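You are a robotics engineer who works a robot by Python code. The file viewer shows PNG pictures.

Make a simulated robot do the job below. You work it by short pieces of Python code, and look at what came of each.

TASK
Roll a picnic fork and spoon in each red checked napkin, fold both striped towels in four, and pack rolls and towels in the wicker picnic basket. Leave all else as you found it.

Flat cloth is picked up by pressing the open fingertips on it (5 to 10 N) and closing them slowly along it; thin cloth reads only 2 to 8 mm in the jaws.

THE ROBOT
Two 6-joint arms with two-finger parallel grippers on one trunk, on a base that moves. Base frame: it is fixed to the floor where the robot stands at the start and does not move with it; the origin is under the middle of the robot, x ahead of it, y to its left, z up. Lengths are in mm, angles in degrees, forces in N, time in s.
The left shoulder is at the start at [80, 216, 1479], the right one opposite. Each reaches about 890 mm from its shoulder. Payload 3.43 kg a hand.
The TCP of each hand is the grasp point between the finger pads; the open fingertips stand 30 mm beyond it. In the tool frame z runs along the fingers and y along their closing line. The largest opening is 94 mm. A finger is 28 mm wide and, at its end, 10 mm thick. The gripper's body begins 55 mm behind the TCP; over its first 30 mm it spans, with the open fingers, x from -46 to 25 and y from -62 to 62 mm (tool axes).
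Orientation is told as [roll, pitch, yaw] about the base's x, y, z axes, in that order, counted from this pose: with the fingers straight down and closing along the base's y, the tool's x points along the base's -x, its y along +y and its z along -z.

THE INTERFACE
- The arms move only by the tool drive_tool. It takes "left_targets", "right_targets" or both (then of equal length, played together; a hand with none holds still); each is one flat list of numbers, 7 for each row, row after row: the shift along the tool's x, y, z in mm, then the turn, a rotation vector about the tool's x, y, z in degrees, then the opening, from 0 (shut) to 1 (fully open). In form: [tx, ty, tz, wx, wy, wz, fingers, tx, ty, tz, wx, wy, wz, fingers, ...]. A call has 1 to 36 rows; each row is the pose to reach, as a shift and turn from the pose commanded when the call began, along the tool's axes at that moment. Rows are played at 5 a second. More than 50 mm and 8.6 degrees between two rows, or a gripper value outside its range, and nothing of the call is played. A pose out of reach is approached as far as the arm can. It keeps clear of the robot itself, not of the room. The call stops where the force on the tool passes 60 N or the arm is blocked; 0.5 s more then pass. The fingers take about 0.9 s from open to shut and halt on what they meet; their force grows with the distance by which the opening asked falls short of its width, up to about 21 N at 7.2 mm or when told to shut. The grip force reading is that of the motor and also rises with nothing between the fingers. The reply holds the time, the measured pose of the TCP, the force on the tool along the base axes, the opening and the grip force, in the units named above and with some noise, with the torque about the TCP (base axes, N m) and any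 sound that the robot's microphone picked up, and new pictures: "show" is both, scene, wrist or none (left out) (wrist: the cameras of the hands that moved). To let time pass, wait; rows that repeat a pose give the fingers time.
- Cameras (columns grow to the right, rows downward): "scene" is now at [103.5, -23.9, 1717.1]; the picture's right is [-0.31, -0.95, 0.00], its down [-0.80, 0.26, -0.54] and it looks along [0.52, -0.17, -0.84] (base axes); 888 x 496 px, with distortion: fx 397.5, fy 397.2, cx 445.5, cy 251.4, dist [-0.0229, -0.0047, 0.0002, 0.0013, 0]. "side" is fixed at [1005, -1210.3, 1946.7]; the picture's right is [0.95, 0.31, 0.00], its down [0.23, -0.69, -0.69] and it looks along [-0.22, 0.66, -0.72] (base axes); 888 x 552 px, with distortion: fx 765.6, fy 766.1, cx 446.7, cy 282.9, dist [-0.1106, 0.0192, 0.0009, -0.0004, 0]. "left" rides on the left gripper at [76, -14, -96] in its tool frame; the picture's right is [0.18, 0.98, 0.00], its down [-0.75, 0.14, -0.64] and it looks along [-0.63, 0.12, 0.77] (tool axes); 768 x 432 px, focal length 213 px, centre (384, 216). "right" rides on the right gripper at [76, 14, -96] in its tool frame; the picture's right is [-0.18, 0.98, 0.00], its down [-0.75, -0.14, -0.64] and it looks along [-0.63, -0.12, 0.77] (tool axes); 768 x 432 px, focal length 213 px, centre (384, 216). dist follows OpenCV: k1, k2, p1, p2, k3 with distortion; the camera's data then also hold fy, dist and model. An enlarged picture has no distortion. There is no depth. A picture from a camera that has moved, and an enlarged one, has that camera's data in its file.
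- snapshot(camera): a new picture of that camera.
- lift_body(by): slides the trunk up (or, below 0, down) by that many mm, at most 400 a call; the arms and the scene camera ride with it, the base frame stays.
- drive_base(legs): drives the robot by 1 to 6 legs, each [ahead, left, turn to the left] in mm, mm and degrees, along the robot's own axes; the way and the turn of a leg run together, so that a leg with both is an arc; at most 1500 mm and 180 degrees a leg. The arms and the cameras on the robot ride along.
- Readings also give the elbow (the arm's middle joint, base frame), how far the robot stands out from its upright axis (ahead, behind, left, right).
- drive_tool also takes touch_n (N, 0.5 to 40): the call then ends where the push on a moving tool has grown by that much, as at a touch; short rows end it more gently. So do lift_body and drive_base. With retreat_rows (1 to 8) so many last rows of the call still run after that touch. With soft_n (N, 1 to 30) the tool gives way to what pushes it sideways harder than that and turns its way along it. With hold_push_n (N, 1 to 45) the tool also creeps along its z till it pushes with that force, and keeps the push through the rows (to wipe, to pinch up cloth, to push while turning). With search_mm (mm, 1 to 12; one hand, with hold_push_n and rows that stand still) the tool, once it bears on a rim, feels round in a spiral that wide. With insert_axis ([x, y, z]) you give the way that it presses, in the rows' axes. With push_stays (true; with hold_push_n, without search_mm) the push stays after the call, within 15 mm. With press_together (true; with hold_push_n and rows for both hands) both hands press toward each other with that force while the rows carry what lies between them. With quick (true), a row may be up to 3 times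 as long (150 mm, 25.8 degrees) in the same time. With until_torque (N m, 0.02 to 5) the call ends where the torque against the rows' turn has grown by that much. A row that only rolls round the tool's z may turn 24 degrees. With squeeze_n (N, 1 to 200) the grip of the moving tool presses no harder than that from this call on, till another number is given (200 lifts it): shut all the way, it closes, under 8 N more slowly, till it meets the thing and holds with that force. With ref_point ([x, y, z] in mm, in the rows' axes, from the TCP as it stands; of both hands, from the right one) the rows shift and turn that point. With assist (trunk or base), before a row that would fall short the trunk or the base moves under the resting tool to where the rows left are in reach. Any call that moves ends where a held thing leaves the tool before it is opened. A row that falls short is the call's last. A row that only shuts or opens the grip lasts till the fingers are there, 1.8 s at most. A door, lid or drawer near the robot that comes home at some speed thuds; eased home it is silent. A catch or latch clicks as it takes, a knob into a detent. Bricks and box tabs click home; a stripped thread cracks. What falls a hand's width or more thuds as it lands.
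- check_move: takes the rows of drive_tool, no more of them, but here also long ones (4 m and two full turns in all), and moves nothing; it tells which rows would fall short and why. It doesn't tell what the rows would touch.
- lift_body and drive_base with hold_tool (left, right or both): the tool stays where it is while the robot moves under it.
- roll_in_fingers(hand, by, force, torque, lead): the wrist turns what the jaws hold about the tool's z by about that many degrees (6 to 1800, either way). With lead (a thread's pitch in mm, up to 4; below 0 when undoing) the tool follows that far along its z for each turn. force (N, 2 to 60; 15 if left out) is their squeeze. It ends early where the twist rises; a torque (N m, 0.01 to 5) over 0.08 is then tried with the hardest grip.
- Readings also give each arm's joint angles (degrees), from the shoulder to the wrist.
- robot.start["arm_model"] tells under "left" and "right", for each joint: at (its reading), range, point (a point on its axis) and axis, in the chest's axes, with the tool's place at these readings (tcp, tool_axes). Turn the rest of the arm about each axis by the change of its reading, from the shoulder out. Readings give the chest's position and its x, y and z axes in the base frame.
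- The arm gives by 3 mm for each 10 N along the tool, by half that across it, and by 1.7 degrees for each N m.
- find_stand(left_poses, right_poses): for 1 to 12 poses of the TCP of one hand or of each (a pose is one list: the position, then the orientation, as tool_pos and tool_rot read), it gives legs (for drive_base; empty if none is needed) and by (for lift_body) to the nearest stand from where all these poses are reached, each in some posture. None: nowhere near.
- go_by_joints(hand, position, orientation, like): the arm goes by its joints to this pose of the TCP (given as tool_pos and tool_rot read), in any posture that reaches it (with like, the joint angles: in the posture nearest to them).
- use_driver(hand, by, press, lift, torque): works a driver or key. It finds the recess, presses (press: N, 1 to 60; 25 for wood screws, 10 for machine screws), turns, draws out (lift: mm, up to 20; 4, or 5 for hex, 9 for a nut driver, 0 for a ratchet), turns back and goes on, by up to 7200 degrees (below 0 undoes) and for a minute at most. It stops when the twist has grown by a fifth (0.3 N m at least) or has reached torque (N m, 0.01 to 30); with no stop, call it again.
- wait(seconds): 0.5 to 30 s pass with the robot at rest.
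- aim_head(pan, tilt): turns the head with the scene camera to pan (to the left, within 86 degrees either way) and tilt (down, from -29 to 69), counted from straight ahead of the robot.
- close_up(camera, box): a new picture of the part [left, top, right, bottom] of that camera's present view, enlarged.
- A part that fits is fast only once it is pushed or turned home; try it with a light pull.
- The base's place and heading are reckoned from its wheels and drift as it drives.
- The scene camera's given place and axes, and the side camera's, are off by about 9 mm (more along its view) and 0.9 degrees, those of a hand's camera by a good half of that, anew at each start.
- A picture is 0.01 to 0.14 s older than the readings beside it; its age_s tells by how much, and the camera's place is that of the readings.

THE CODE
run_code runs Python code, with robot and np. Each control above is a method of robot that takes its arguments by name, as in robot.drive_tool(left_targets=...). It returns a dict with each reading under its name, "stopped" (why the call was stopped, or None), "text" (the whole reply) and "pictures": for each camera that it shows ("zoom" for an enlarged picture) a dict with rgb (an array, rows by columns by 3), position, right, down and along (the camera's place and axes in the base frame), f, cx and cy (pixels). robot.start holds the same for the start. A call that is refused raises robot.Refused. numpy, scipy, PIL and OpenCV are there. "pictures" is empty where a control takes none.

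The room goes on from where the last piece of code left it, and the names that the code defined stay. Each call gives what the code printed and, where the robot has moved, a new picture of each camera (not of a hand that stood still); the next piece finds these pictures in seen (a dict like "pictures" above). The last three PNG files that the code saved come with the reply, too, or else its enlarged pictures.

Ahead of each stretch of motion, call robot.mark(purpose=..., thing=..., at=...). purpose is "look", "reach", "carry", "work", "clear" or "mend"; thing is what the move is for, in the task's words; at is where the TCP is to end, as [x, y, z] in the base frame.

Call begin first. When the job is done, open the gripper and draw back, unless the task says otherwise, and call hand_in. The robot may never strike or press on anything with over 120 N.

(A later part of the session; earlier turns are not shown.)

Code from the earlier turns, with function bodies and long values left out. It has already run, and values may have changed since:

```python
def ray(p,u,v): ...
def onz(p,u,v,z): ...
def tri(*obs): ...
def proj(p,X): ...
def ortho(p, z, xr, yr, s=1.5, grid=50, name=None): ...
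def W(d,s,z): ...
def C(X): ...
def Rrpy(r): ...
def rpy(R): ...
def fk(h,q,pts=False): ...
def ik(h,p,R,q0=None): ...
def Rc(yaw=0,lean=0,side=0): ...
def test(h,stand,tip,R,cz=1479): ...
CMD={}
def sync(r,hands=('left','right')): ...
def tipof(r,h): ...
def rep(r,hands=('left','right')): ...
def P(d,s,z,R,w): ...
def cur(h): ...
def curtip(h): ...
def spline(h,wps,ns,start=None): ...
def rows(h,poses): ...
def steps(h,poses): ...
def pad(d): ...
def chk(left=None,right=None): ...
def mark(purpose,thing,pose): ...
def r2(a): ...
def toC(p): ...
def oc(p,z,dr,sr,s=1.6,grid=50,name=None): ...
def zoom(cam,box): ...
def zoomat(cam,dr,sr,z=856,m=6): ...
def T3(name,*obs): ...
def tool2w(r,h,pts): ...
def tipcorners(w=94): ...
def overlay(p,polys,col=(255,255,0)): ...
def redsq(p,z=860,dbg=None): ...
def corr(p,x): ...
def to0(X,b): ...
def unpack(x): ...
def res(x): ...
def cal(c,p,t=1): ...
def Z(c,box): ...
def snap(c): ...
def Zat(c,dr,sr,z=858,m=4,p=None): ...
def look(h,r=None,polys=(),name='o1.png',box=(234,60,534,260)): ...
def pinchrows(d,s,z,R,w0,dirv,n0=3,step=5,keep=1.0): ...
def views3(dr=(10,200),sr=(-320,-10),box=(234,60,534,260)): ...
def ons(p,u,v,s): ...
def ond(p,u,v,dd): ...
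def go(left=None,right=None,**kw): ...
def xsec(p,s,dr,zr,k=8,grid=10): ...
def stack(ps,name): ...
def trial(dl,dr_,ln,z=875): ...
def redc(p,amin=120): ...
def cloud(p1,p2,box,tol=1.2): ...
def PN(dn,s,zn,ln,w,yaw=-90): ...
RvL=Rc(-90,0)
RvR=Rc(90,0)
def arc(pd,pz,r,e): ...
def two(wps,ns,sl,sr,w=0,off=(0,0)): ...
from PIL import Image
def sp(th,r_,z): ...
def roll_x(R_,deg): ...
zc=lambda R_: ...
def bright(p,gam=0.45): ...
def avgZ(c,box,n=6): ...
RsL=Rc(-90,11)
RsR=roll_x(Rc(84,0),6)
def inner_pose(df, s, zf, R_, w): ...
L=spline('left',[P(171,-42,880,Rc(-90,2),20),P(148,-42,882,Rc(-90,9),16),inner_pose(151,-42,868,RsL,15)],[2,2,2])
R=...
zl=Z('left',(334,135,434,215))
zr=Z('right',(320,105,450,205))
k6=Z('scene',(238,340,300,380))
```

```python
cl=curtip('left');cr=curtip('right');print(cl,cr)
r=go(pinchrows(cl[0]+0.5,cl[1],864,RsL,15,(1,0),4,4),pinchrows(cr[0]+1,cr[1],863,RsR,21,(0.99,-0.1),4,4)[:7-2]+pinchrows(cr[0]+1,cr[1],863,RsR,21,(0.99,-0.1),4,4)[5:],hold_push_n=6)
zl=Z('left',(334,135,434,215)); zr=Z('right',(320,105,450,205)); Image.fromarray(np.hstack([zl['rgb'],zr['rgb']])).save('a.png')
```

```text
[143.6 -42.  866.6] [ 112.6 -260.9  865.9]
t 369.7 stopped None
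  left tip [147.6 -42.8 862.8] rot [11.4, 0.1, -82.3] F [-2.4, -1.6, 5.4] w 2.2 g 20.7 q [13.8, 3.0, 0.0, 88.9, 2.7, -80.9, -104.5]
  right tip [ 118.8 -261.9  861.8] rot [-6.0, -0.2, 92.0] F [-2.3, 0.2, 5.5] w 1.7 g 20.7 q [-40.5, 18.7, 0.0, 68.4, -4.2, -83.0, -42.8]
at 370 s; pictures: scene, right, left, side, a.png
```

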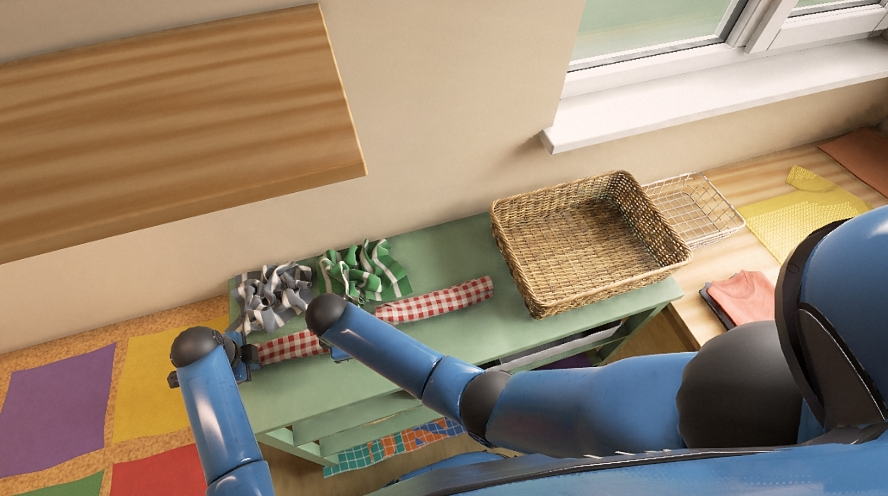

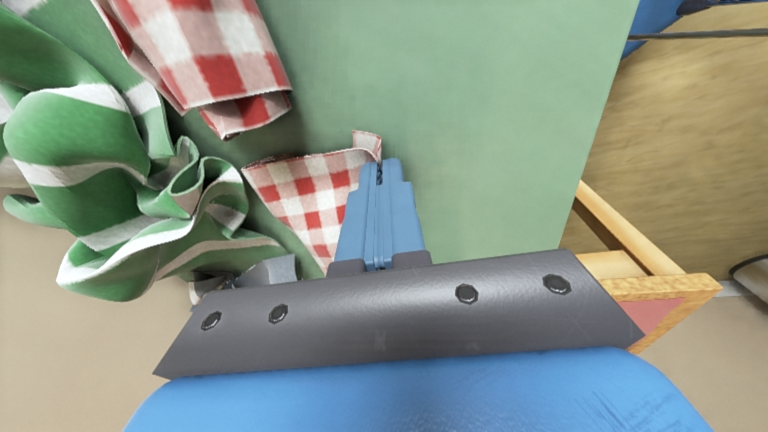

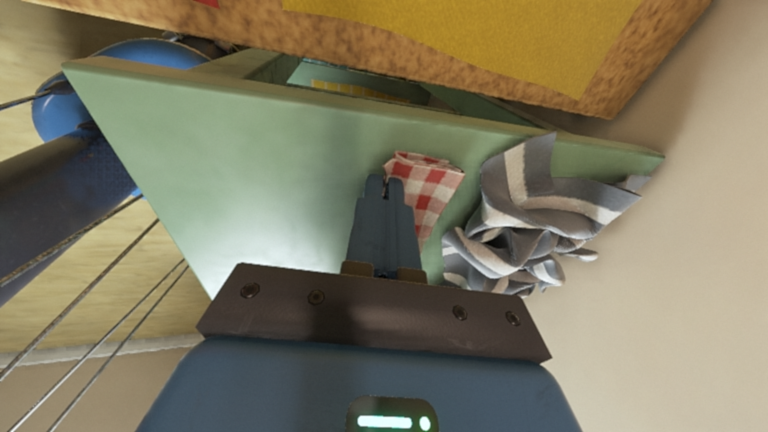

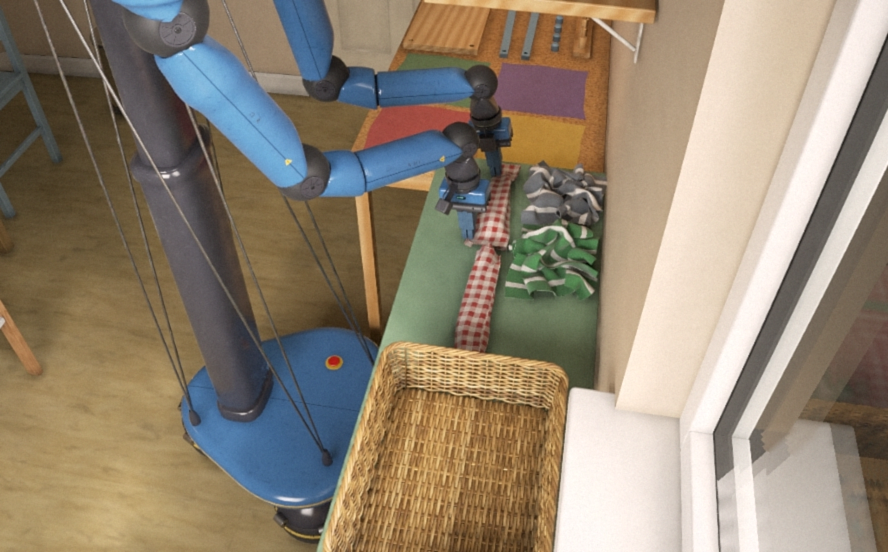

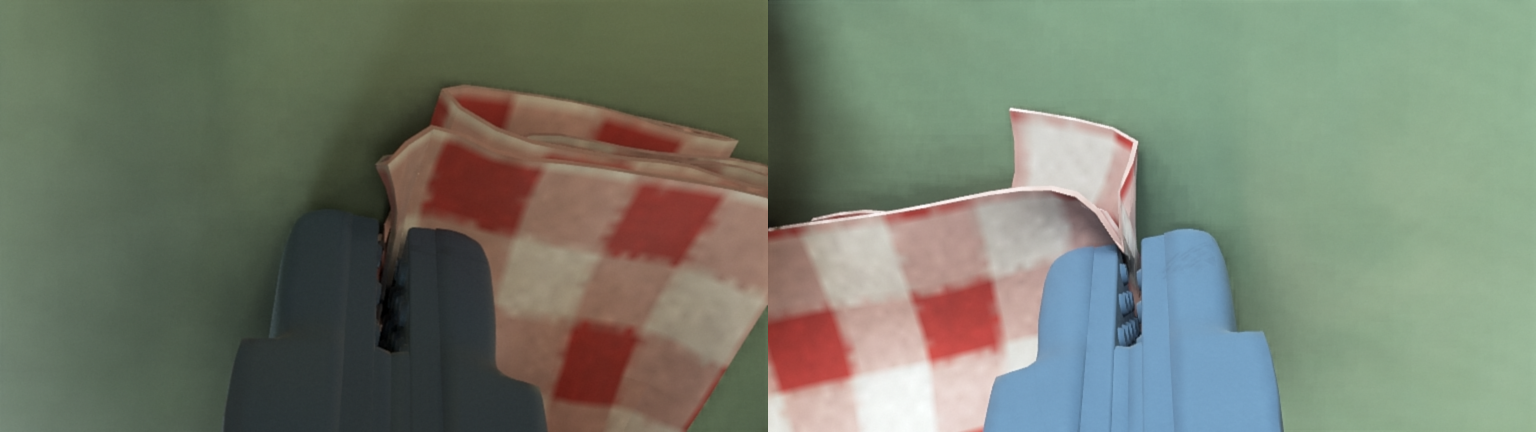

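```python
L=spline('left',[P(148,-42.5,890,Rc(-90,11),0),P(168,-42.5,916,Rc(-90,11),0),P(190,-42.5,930,Rc(-90,11),0)],[2,2,2])
R=spline('right',[P(128,-261.5,903,Rc(86,8),0),P(160,-262,936,Rc(89,10),0),P(190,-262.5,950,Rc(90,11),0)],[2,2,2])
mark('mend','red checked napkin',L[-1])
r=go(L,R)
zl,zr,g,k=views3((80,240),(-320,0),(264,70,504,250))
```

```text
t 371.5 stopped None
  left tip [190.3 -42.8 930.3] rot [10.7, -0.2, -82.3] F [-0.9, -0.5, -1.6] w 2.2 g 21.0 q [12.4, 10.0, 0.0, 92.6, 2.6, -92.2, -102.7]
  right tip [ 190.2 -262.3  950.6] rot [-11.1, 0.0, 97.7] F [-0.7, -0.8, -0.6] w 1.7 g 20.8 q [-36.7, 24.5, 0.0, 75.2, -6.7, -90.8, -53.4]
at 372 s; pictures: scene, right, left, side, o1.png, o2.png, o3.png
```

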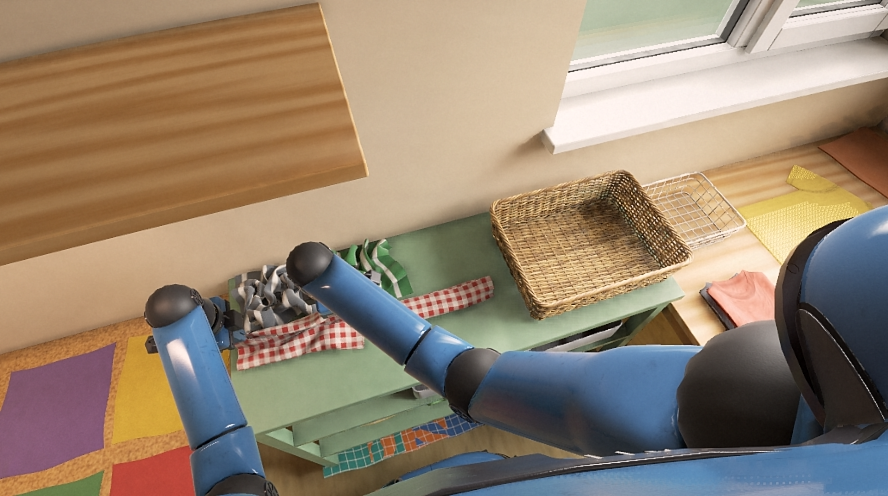

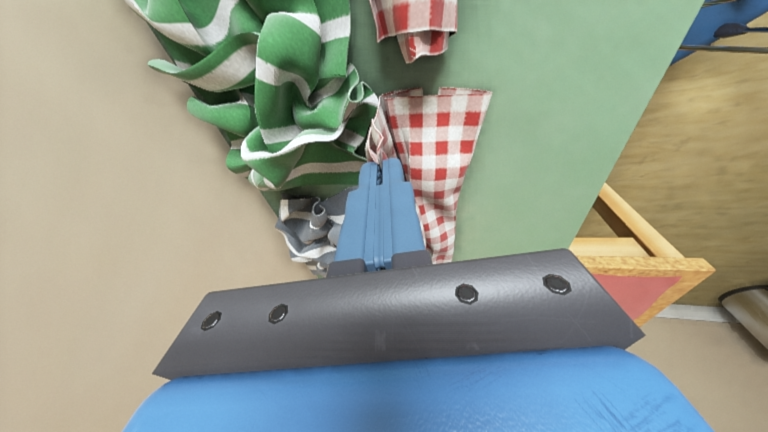

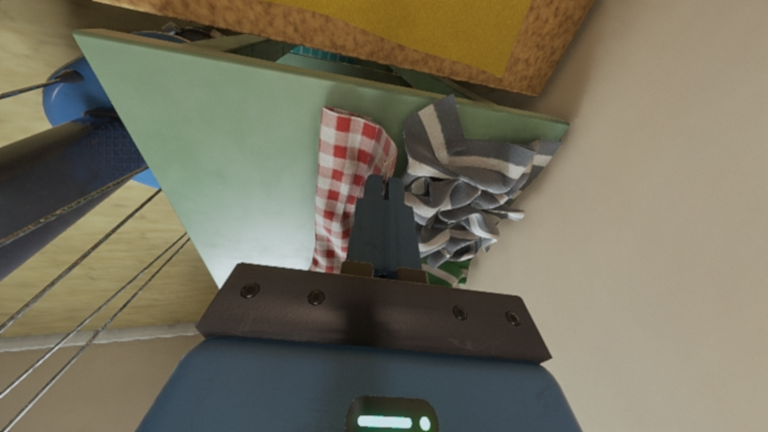

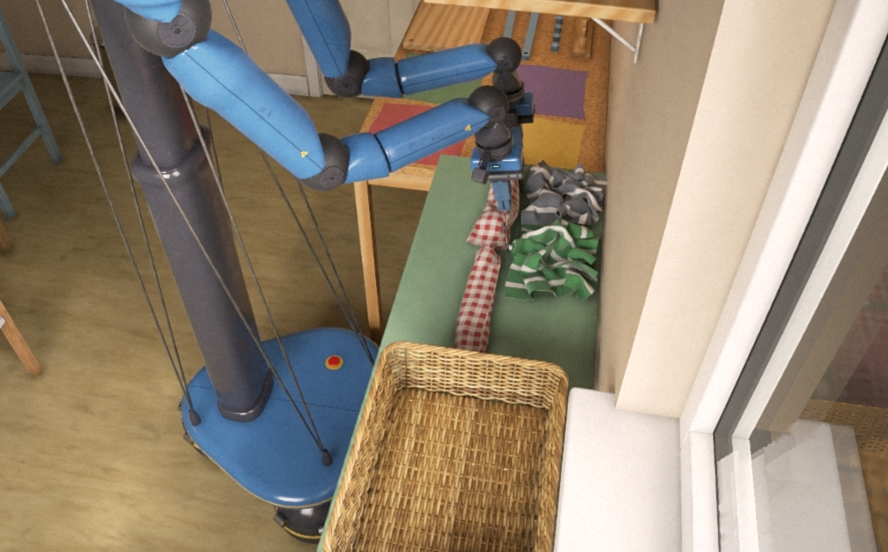

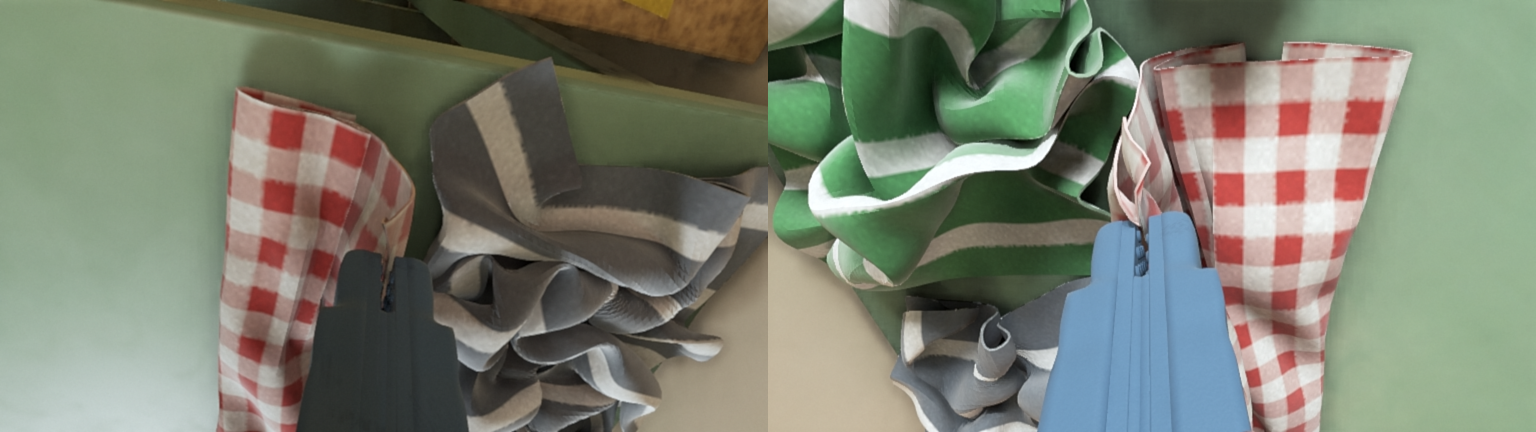

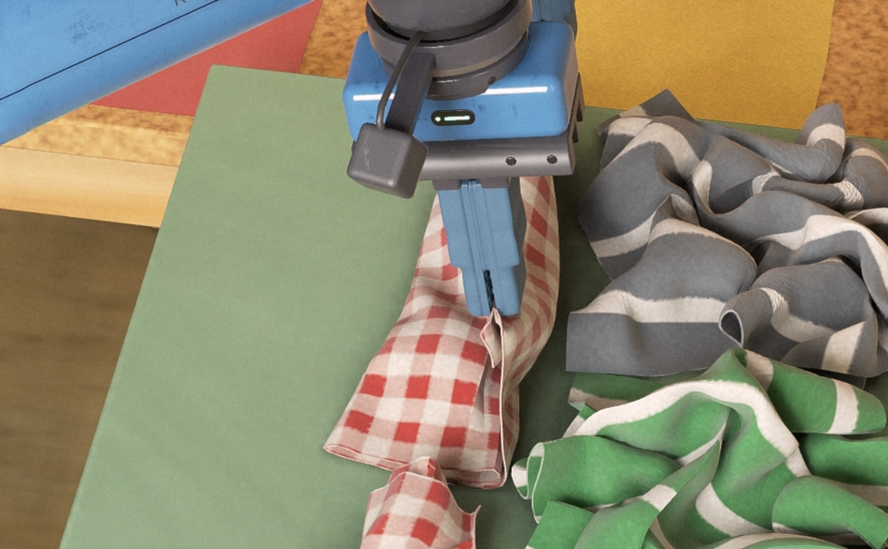

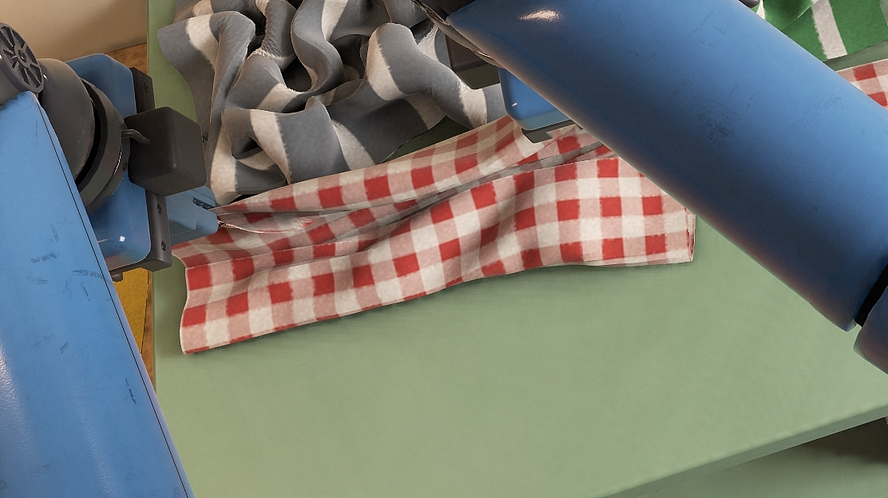

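```python
L=spline('left',[P(188,-42.5,990,Rc(-90,17),0),P(135,-42.5,1042,Rc(-90,24),0),P(90,-42.5,1052,Rc(-90,26),0)],[4,4,2])
R=spline('right',[P(188,-262.5,1008,Rc(90,17),0),P(130,-262.5,1058,Rc(90,24),0),P(82,-262.5,1068,Rc(90,26),0)],[4,4,2])
rr=chk(L,R)
L2=spline('left',[P(10,-42.5,1015,Rc(-90,26),0),P(-36,-42.5,940,Rc(-90,24),0),P(-35,-42.5,888,Rc(-90,18),0),P(10,-42.5,880,Rc(-90,10),0),P(55,-42.5,874,Rc(-90,2),0)],[3,3,2,2,3],start=L[-1])
R2=spline('right',[P(-5,-262.5,1028,Rc(90,26),0),P(-48,-262.5,950,Rc(90,24),0),P(-40,-262.5,888,Rc(90,18),0),P(10,-262.5,880,Rc(90,10),0),P(55,-262.5,874,Rc(90,2),0)],[3,3,2,2,3],start=R[-1])
chk(L+L2,R+R2)
if 'every row' in rr['text']:
    mark('mend','red checked napkin',L[-1])
    r=go(L,R)
    zl,zr,g,k=views3((60,240),(-320,0),(264,50,504,230))
```

```text
{'left': (10, (np.float64(25.3), np.float64(1.8))), 'right': (10, (np.float64(26.9), np.float64(1.8)))} every row is in reach
{'left': (23, (np.float64(32.0), np.float64(4.0))), 'right': (23, (np.float64(35.9), np.float64(4.0)))} left hand would fall short: row 13, 14, 15, 16, 17, 18, 19 (row 13: the arm would meet the robot's body; short by 20.0 mm and 0.0 degrees; another posture of the arm reaches the last pose; with assist the robot looks for a place from which the rows are in reach)
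right hand would fall short: row 12, 13, 14, 15, 16, 17, 18, 19 (row 12: the arm would meet the robot's body; short by 26.0 mm and 0.0 degrees; another posture of the arm reaches the last pose; with assist the robot looks for a place from which the rows are in reach)
t 374.1 stopped None
  left tip [  91.2  -42.8 1052.3] rot [25.4, -0.3, -82.2] F [-0.6, -0.2, -0.8] w 2.2 g 21.1 q [19.9, -8.3, 0.0, 132.9, 9.0, -100.5, -106.8]
  right tip [  82.3 -261.9 1068.9] rot [-26.0, 0.4, 97.8] F [-0.5, -0.6, 0.5] w 1.6 g 21.9 q [-51.9, 10.7, 0.0, 114.1, -21.6, -107.3, -47.4]
at 376 s; pictures: scene, right, left, side, o1.png, o2.png, o3.png
```

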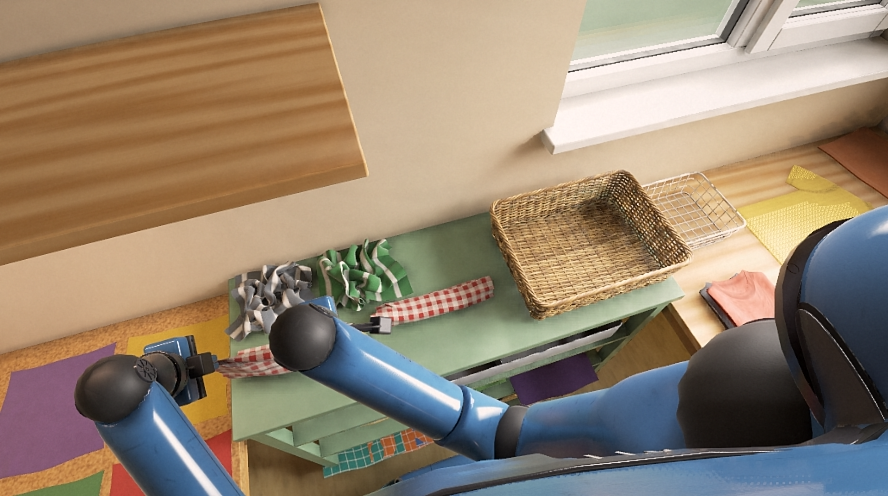

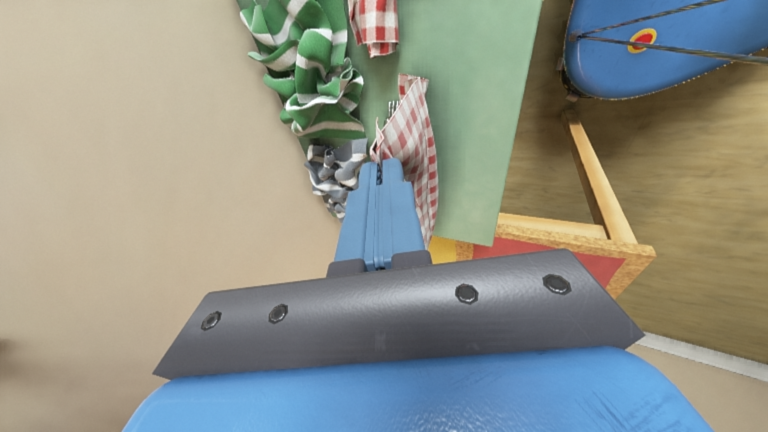

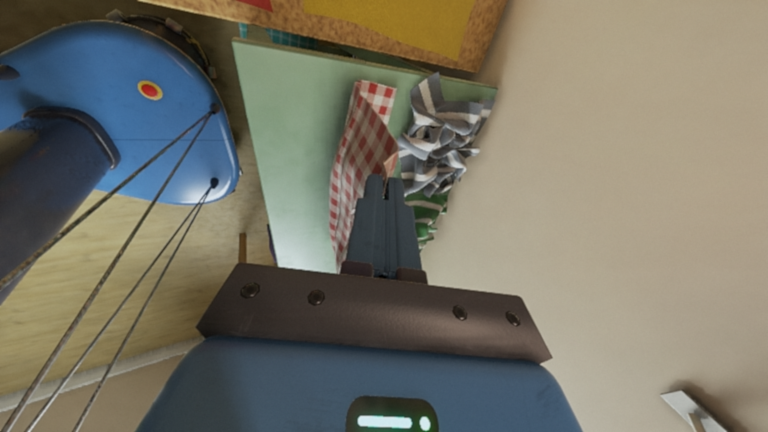

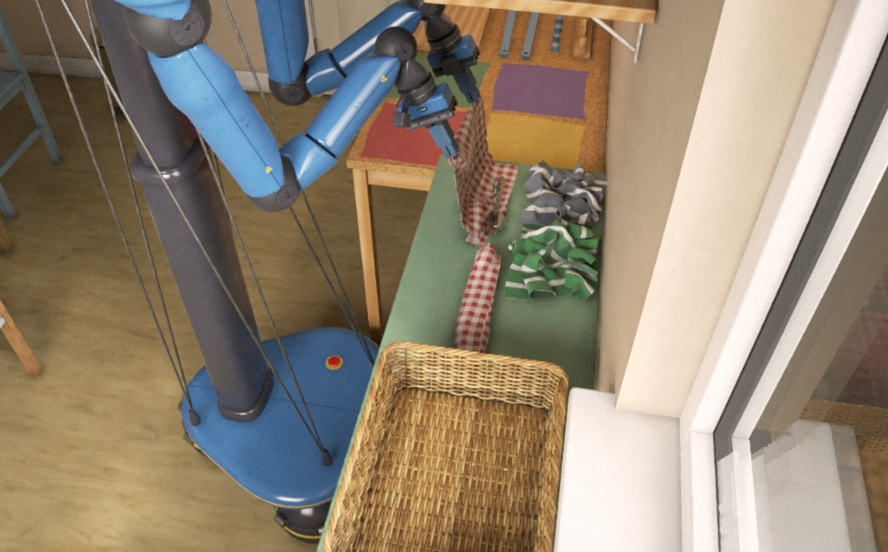

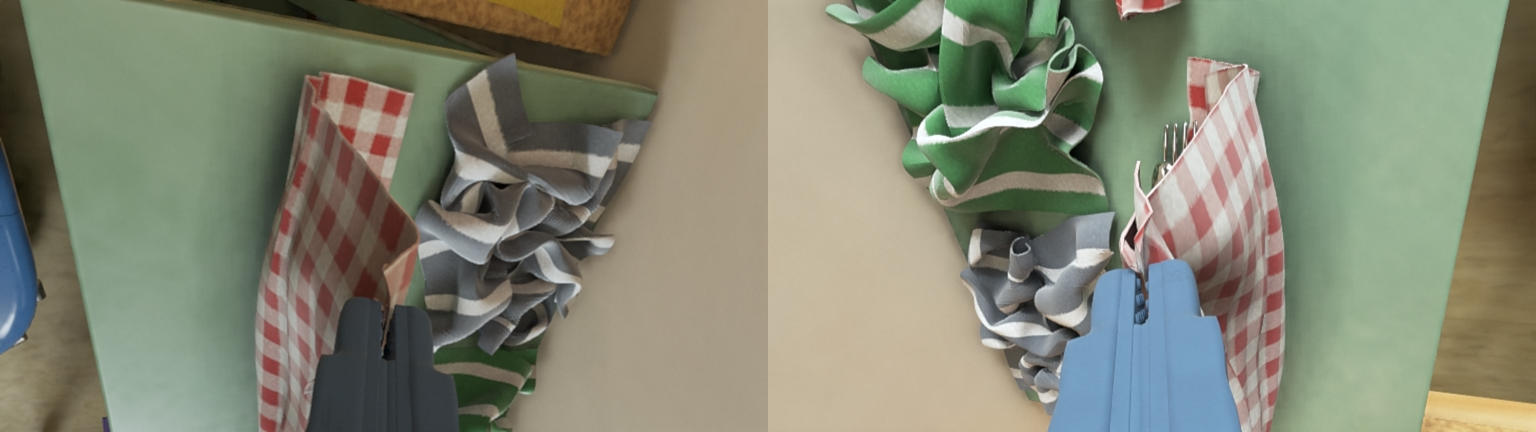

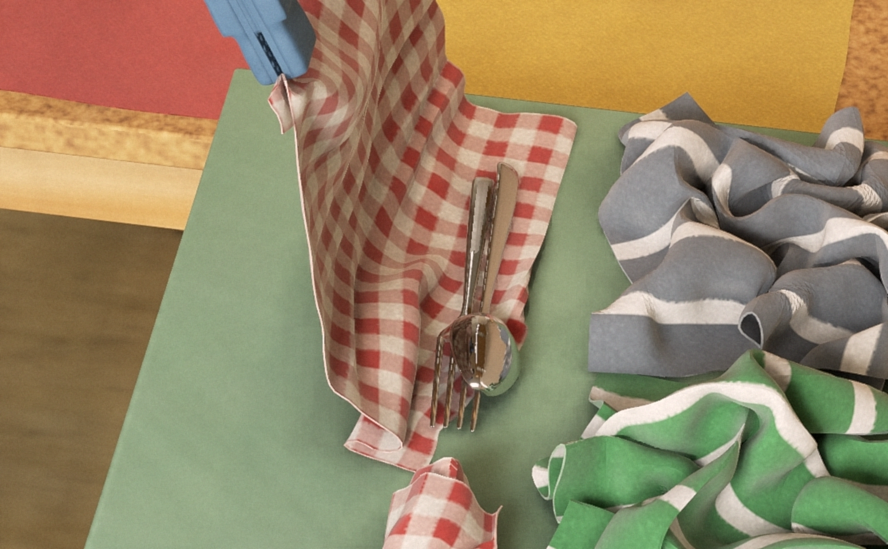

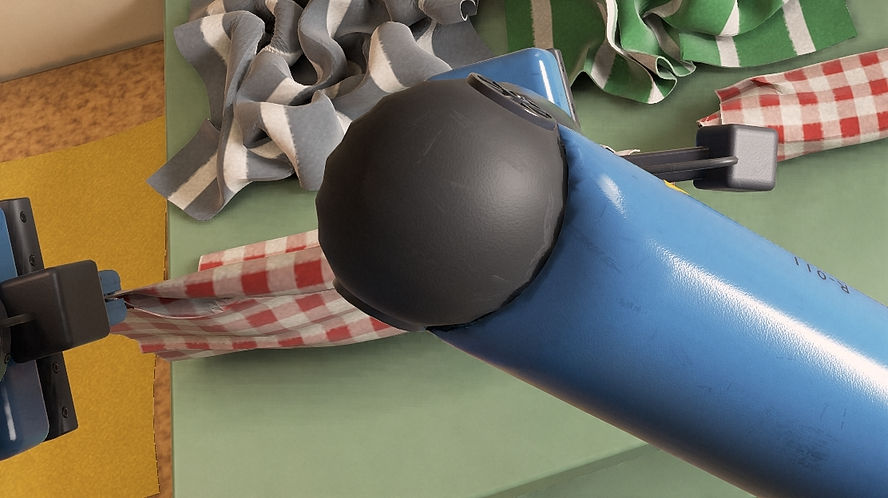

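```python
def lay(l1,l2,l3,dm):
    L2=spline('left',[P(20,-42.5,1020,Rc(-90,l1),0),P(dm,-42.5,950,Rc(-90,l2),0),P(dm,-42.5,888,Rc(-90,l3),0),P(10,-42.5,880,Rc(-90,l3),0),P(55,-42.5,874,Rc(-90,0),0)],[3,3,2,2,3])
    R2=spline('right',[P(14,-262.5,1030,Rc(90,l1),0),P(dm-4,-262.5,958,Rc(90,l2),0),P(dm-4,-262.5,888,Rc(90,l3),0),P(10,-262.5,880,Rc(90,l3),0),P(55,-262.5,874,Rc(90,0),0)],[3,3,2,2,3])
    return L2,R2
for a_ in [(17,6,0,-35),(15,2,-4,-35),(15,3,-2,-25)]:
    print(a_);chk(*lay(*a_))
```

```text
(17, 6, 0, -35)
{'left': (13, (np.float64(35.9), np.float64(3.7))), 'right': (13, (np.float64(40.3), np.float64(3.7)))} right hand would fall short: row 5, 6 (row 5: the arm would meet the robot's body; short by 33.0 mm and 4.0 degrees; another posture of the arm reaches the last pose; with assist the robot looks for a place from which the rows are in reach)
(15, 2, -4, -35)
{'left': (13, (np.float64(36.0), np.float64(4.3))), 'right': (13, (np.float64(40.4), np.float64(4.3)))} every row is in reach
(15, 3, -2, -25)
{'left': (13, (np.float64(35.9), np.float64(4.0))), 'right': (13, (np.float64(40.4), np.float64(4.0)))} every row is in reach
at 376 s; pictures: scene, side
```

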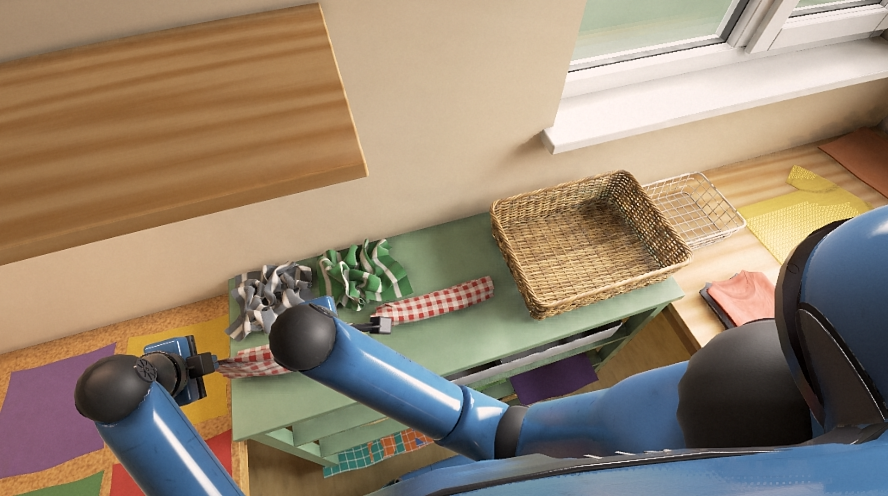

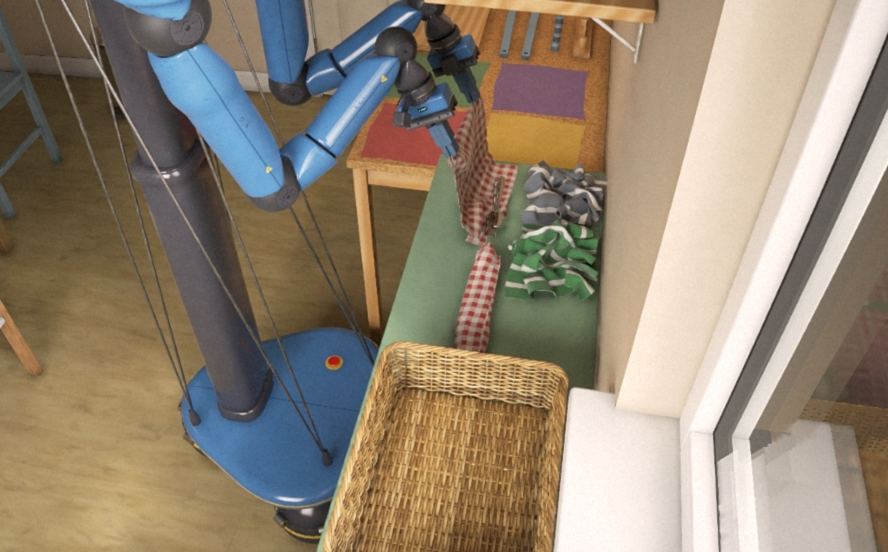

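```python
print(robot.start['arm_model']['right'].keys() if isinstance(robot.start['arm_model']['right'],dict) else type(robot.start['arm_model']['right']))
am=robot.start['arm_model']['right']
try: print([j['range'] for j in am['joints']])
except Exception as e: print(str(am)[:600])
def lay2(p1,p2,p3):
    L2=spline('left',[P(p1[0]+4,-42.5,p1[1]-12,Rc(-90,p1[2]),0),P(p2[0]+4,-42.5,p2[1]-10,Rc(-90,p2[2]),0),P(p3[0]+4,-42.5,p3[1]-6,Rc(-90,p3[2]),0),P(-35,-42.5,890,Rc(-90,-4),0)],[2,2,2,2])
    R2=spline('right',[P(p1[0],-262.5,p1[1],Rc(90,p1[2]),0),P(p2[0],-262.5,p2[1],Rc(90,p2[2]),0),P(p3[0],-262.5,p3[1],Rc(90,p3[2]),0),P(-39,-262.5,890,Rc(90,-4),0)],[2,2,2,2])
    return L2,R2
for a_ in [((30,1068,18),(-8,1025,9),(-44,962,0)),((25,1060,16),(-15,1010,7),(-48,955,-2)),((34,1055,18),(-5,1010,10),(-44,950,0))]:
    print(a_);chk(*lay2(*a_))
```

```text
dict_keys(['at', 'range', 'point', 'axis', 'slides', 'tcp', 'tool_axes'])
{'at': [17.74, 25.08, 0.0, 89.12, -0.01, -114.17, -17.73], 'range': [[-107.0, 107.0], [-66.0, 124.0], [0.0, 0.0], [2.0, 147.0], [-164.0, 164.0], [-115.0, 115.0], [-172.0, 172.0]], 'point': [[79.6, -215.5, 102.1], [79.6, -215.5, 0.2], [123.5, -229.6, -98.2], [258.0, -272.6, -312.3], [360.7, -305.4, -304.4], [548.3, -365.5, -215.8], [548.3, -365.5, -285.8]], 'axis': [[0.0003, -0.0001, -1.0], [-0.3047, -0.9524, 0.0], [0.0, 0.0, 0.0], [-0.3047, -0.9524, 0.0], [0.8687, -0.2779, 0.4101], [-0.3048, -0.9524, 0.0002], [0.0006, -0.0004, -1.0]], 'slides': [False, False, False, False, False, False, False]
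((30, 1068, 18), (-8, 1025, 9), (-44, 962, 0))
{'left': (8, (np.float64(34.4), np.float64(4.5))), 'right': (8, (np.float64(37.6), np.float64(4.5)))} right hand would fall short: row 2, 3, 4 (row 2: joint 5 at its end (1 is at the shoulder); short by 4.0 mm and 1.0 degrees; another posture of the arm reaches the last pose; with assist the robot looks for a place from which the rows are in reach)
((25, 1060, 16), (-15, 1010, 7), (-48, 955, -2))
{'left': (8, (np.float64(33.1), np.float64(5.0))), 'right': (8, (np.float64(34.9), np.float64(5.0)))} right hand would fall short: row 2, 3 (row 2: joint 5 at its end (1 is at the shoulder); short by 6.0 mm and 1.0 degrees; another posture of the arm reaches the last pose; with assist the robot looks for a place from which the rows are in reach)
((34, 1055, 18), (-5, 1010, 10), (-44, 950, 0))
{'left': (8, (np.float64(34.6), np.float64(5.0))), 'right': (8, (np.float64(35.9), np.float64(5.0)))} every row is in reach
at 376 s; pictures: scene, side
```

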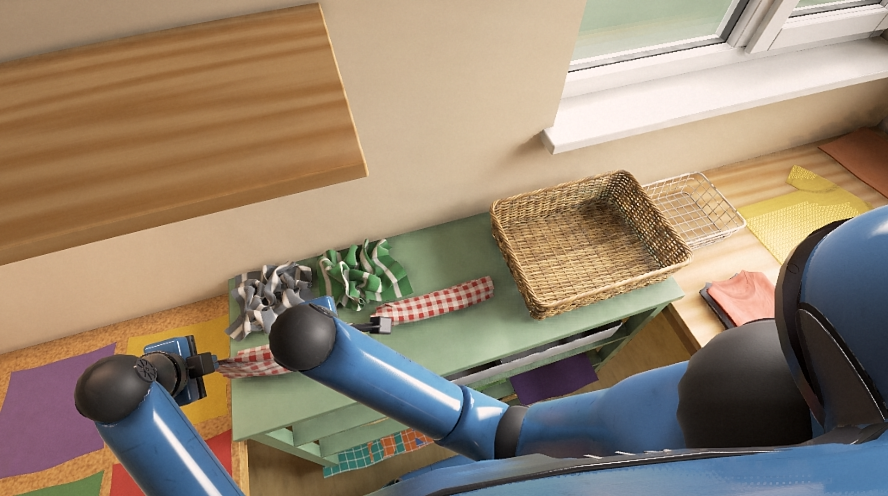

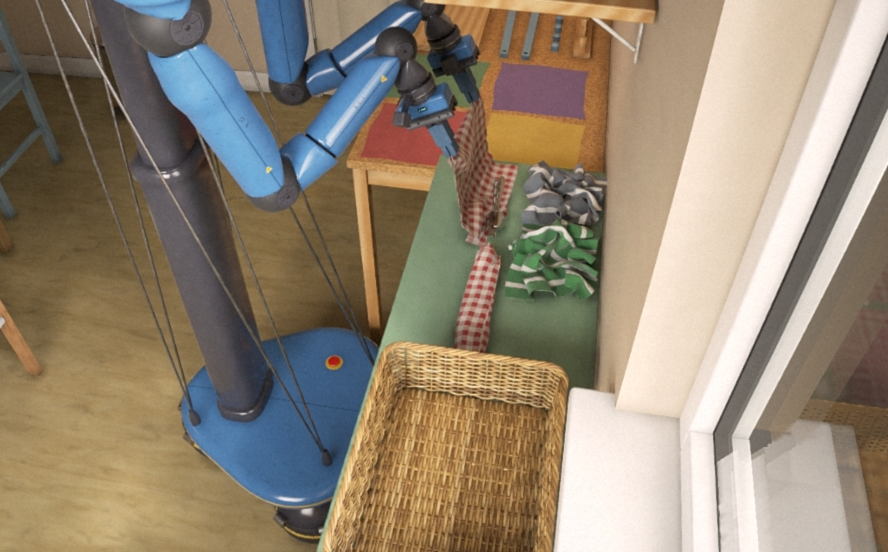

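```python
L,R=lay2((34,1055,18),(-5,1010,10),(-44,950,0))
mark('mend','red checked napkin',L[-1])
r=go(L,R)
zl,zr,g,k=views3((-50,240),(-320,0),(214,40,574,260))
```

```text
t 378.0 stopped None
  left tip [-35.6 -43.2 891.7] rot [-4.2, 0.2, -82.2] F [-0.9, -1.4, -0.8] w 2.2 g 20.8 q [20.1, -15.5, 0.0, 113.3, -1.7, -101.6, -110.8]
  right tip [ -39.2 -263.1  890.4] rot [3.9, 0.3, 97.8] F [1.3, -0.1, -0.8] w 1.7 g 21.0 q [-52.0, 4.3, 0.0, 93.2, 3.0, -100.1, -37.1]
at 378 s; pictures: scene, right, left, side, o1.png, o2.png, o3.png
```

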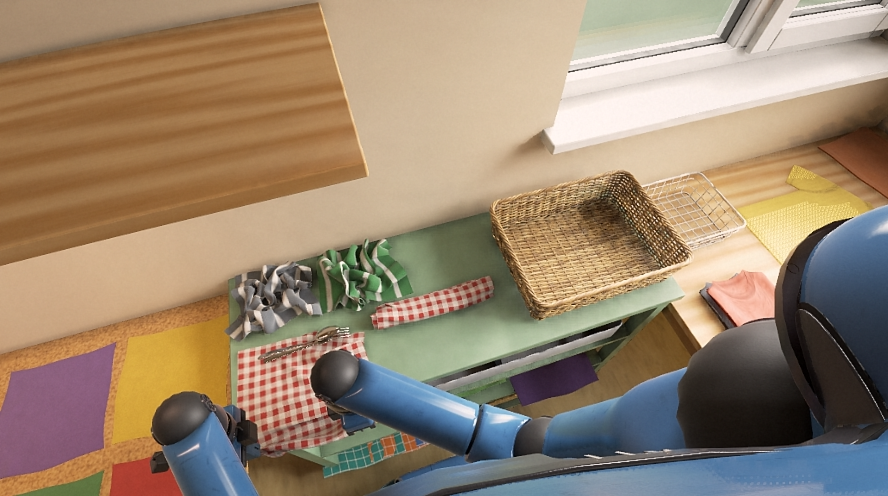

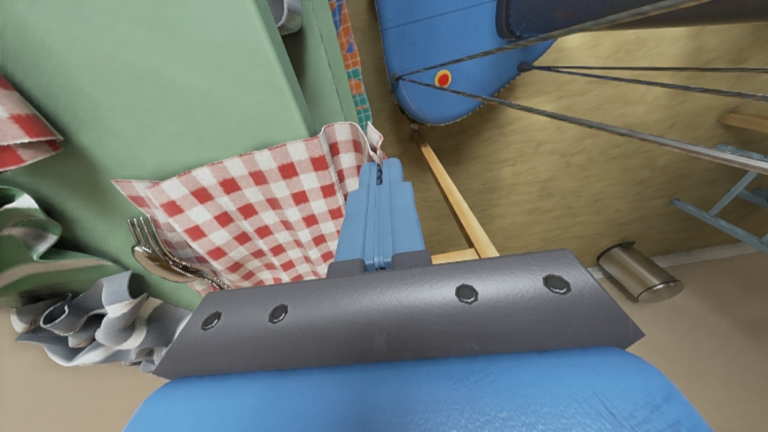

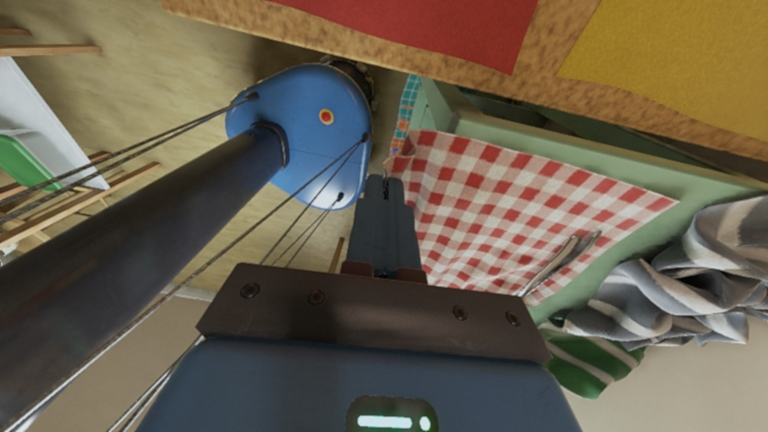

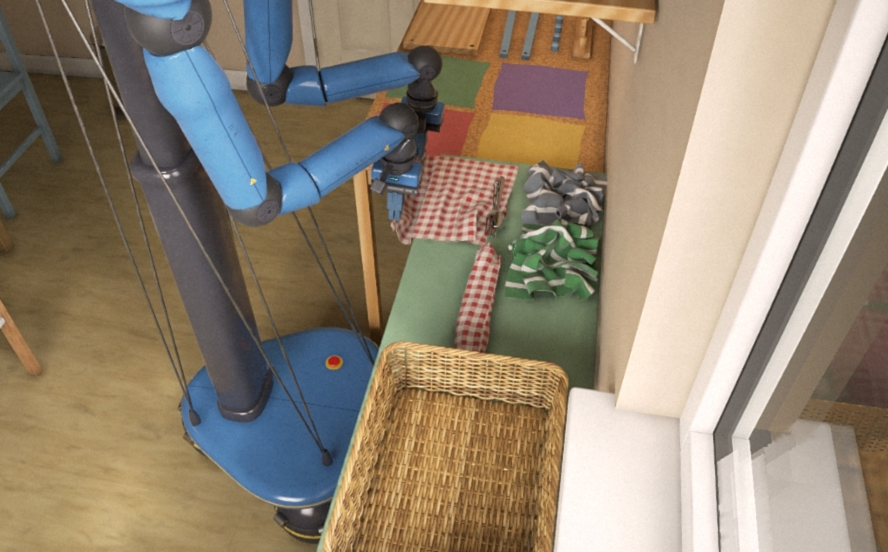

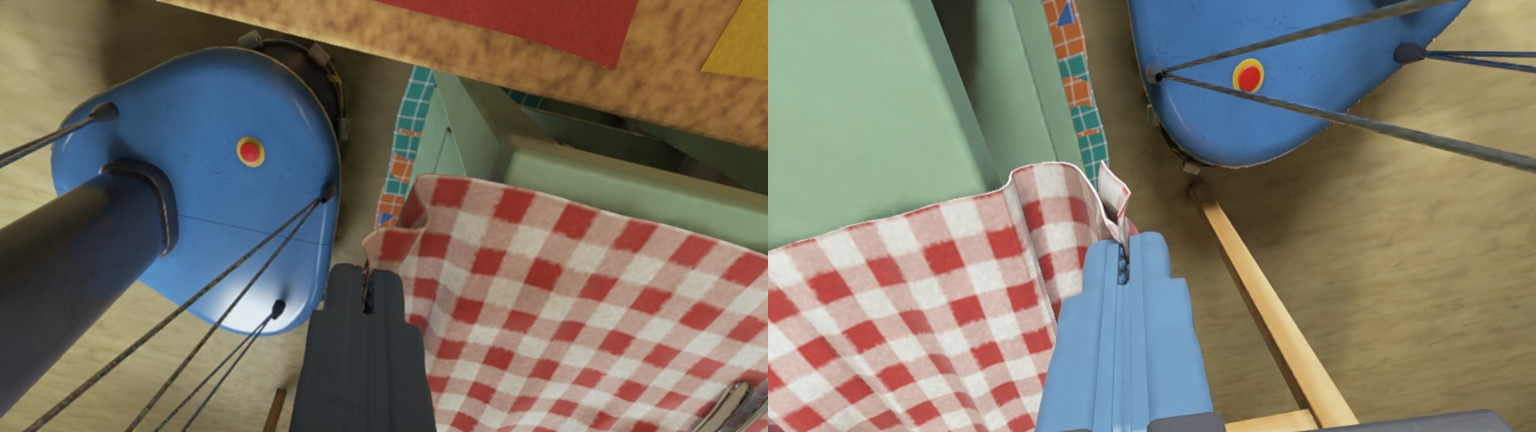

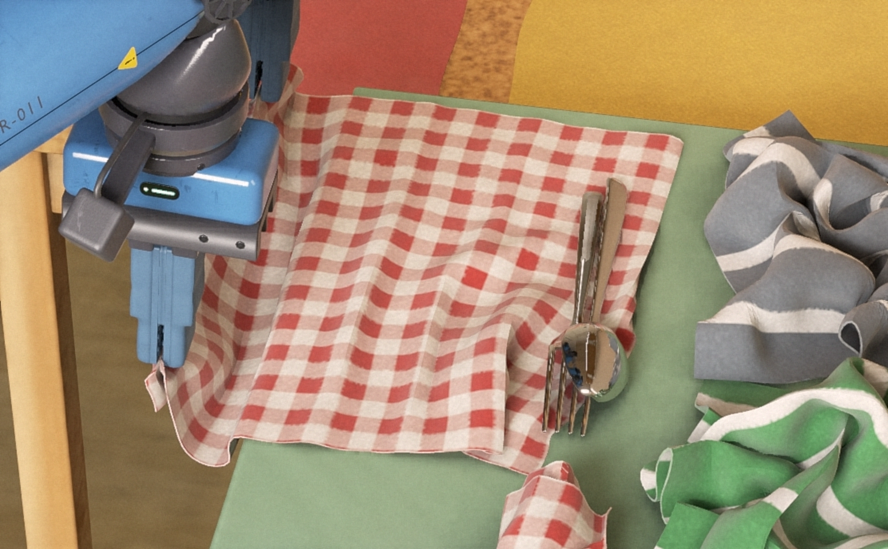

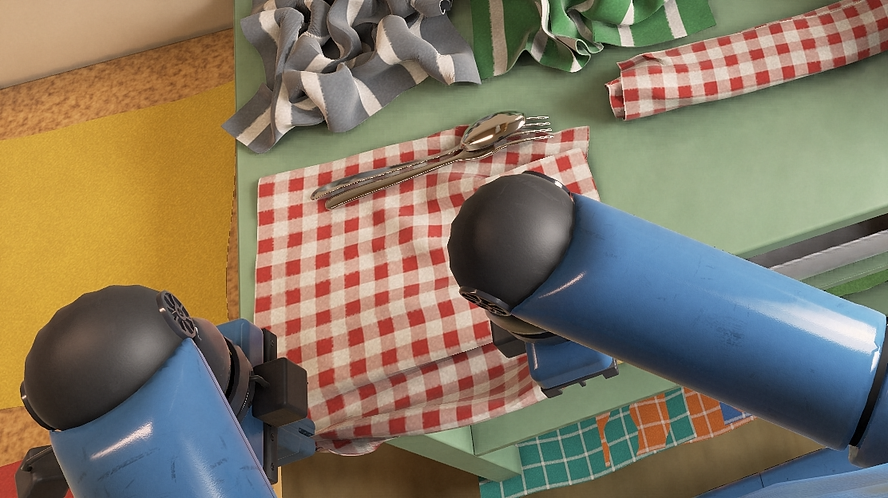

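```python
import inspect
print(curtip('left'),curtip('right'),CMD['left'][2],CMD['right'][2])
ps=snap('scene');pd_=snap('side')
Image.fromarray(ps['rgb']).save('a1.png')
g=Zat('side',(-60,400),(-700,40),z=[860,900]);Image.fromarray(g['rgb']).save('a2.png')
k=Zat('scene',(-60,260),(-330,20),z=[860,900]);Image.fromarray(k['rgb']).save('a3.png')
```

```text
[-35.  -42.5 890. ] [ -39.  -262.5  890. ] 0.0 0.0
at 378 s; pictures: a1.png, a2.png, a3.png
```

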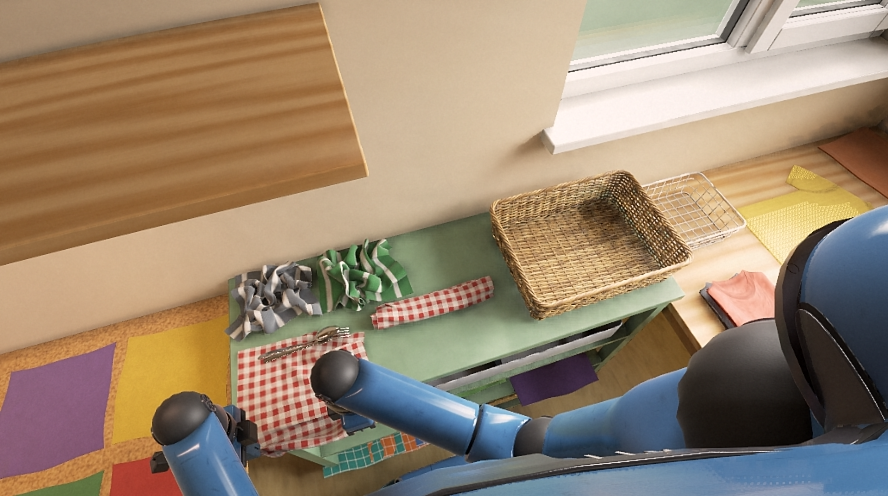

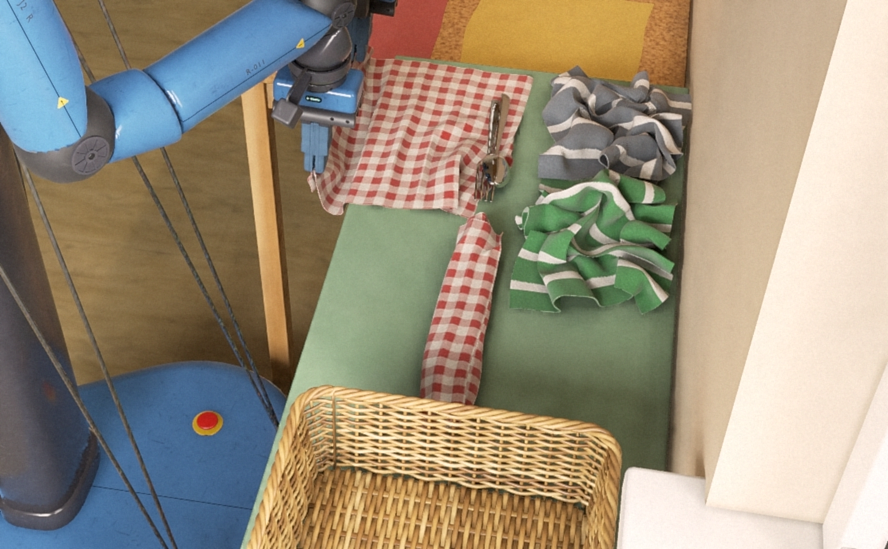

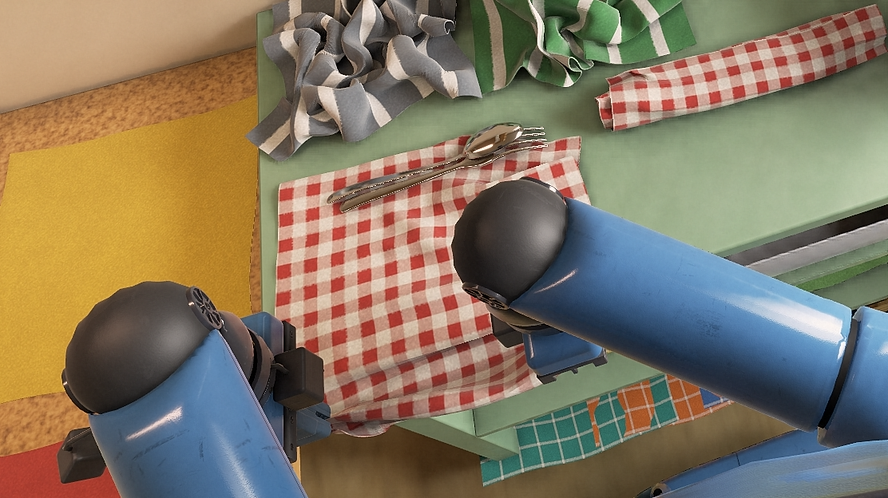

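```python
zl=snap('left');zr=snap('right');Image.fromarray(np.vstack([zl['rgb'],zr['rgb']])).save('a1.png')
m=oc(avgZ('side',[330,30,560,200],3),862,(-60,260),(-330,20),2.2,50);Image.fromarray(m).save('a2.png')
```

```text
at 378 s; pictures: a1.png, a2.png
```

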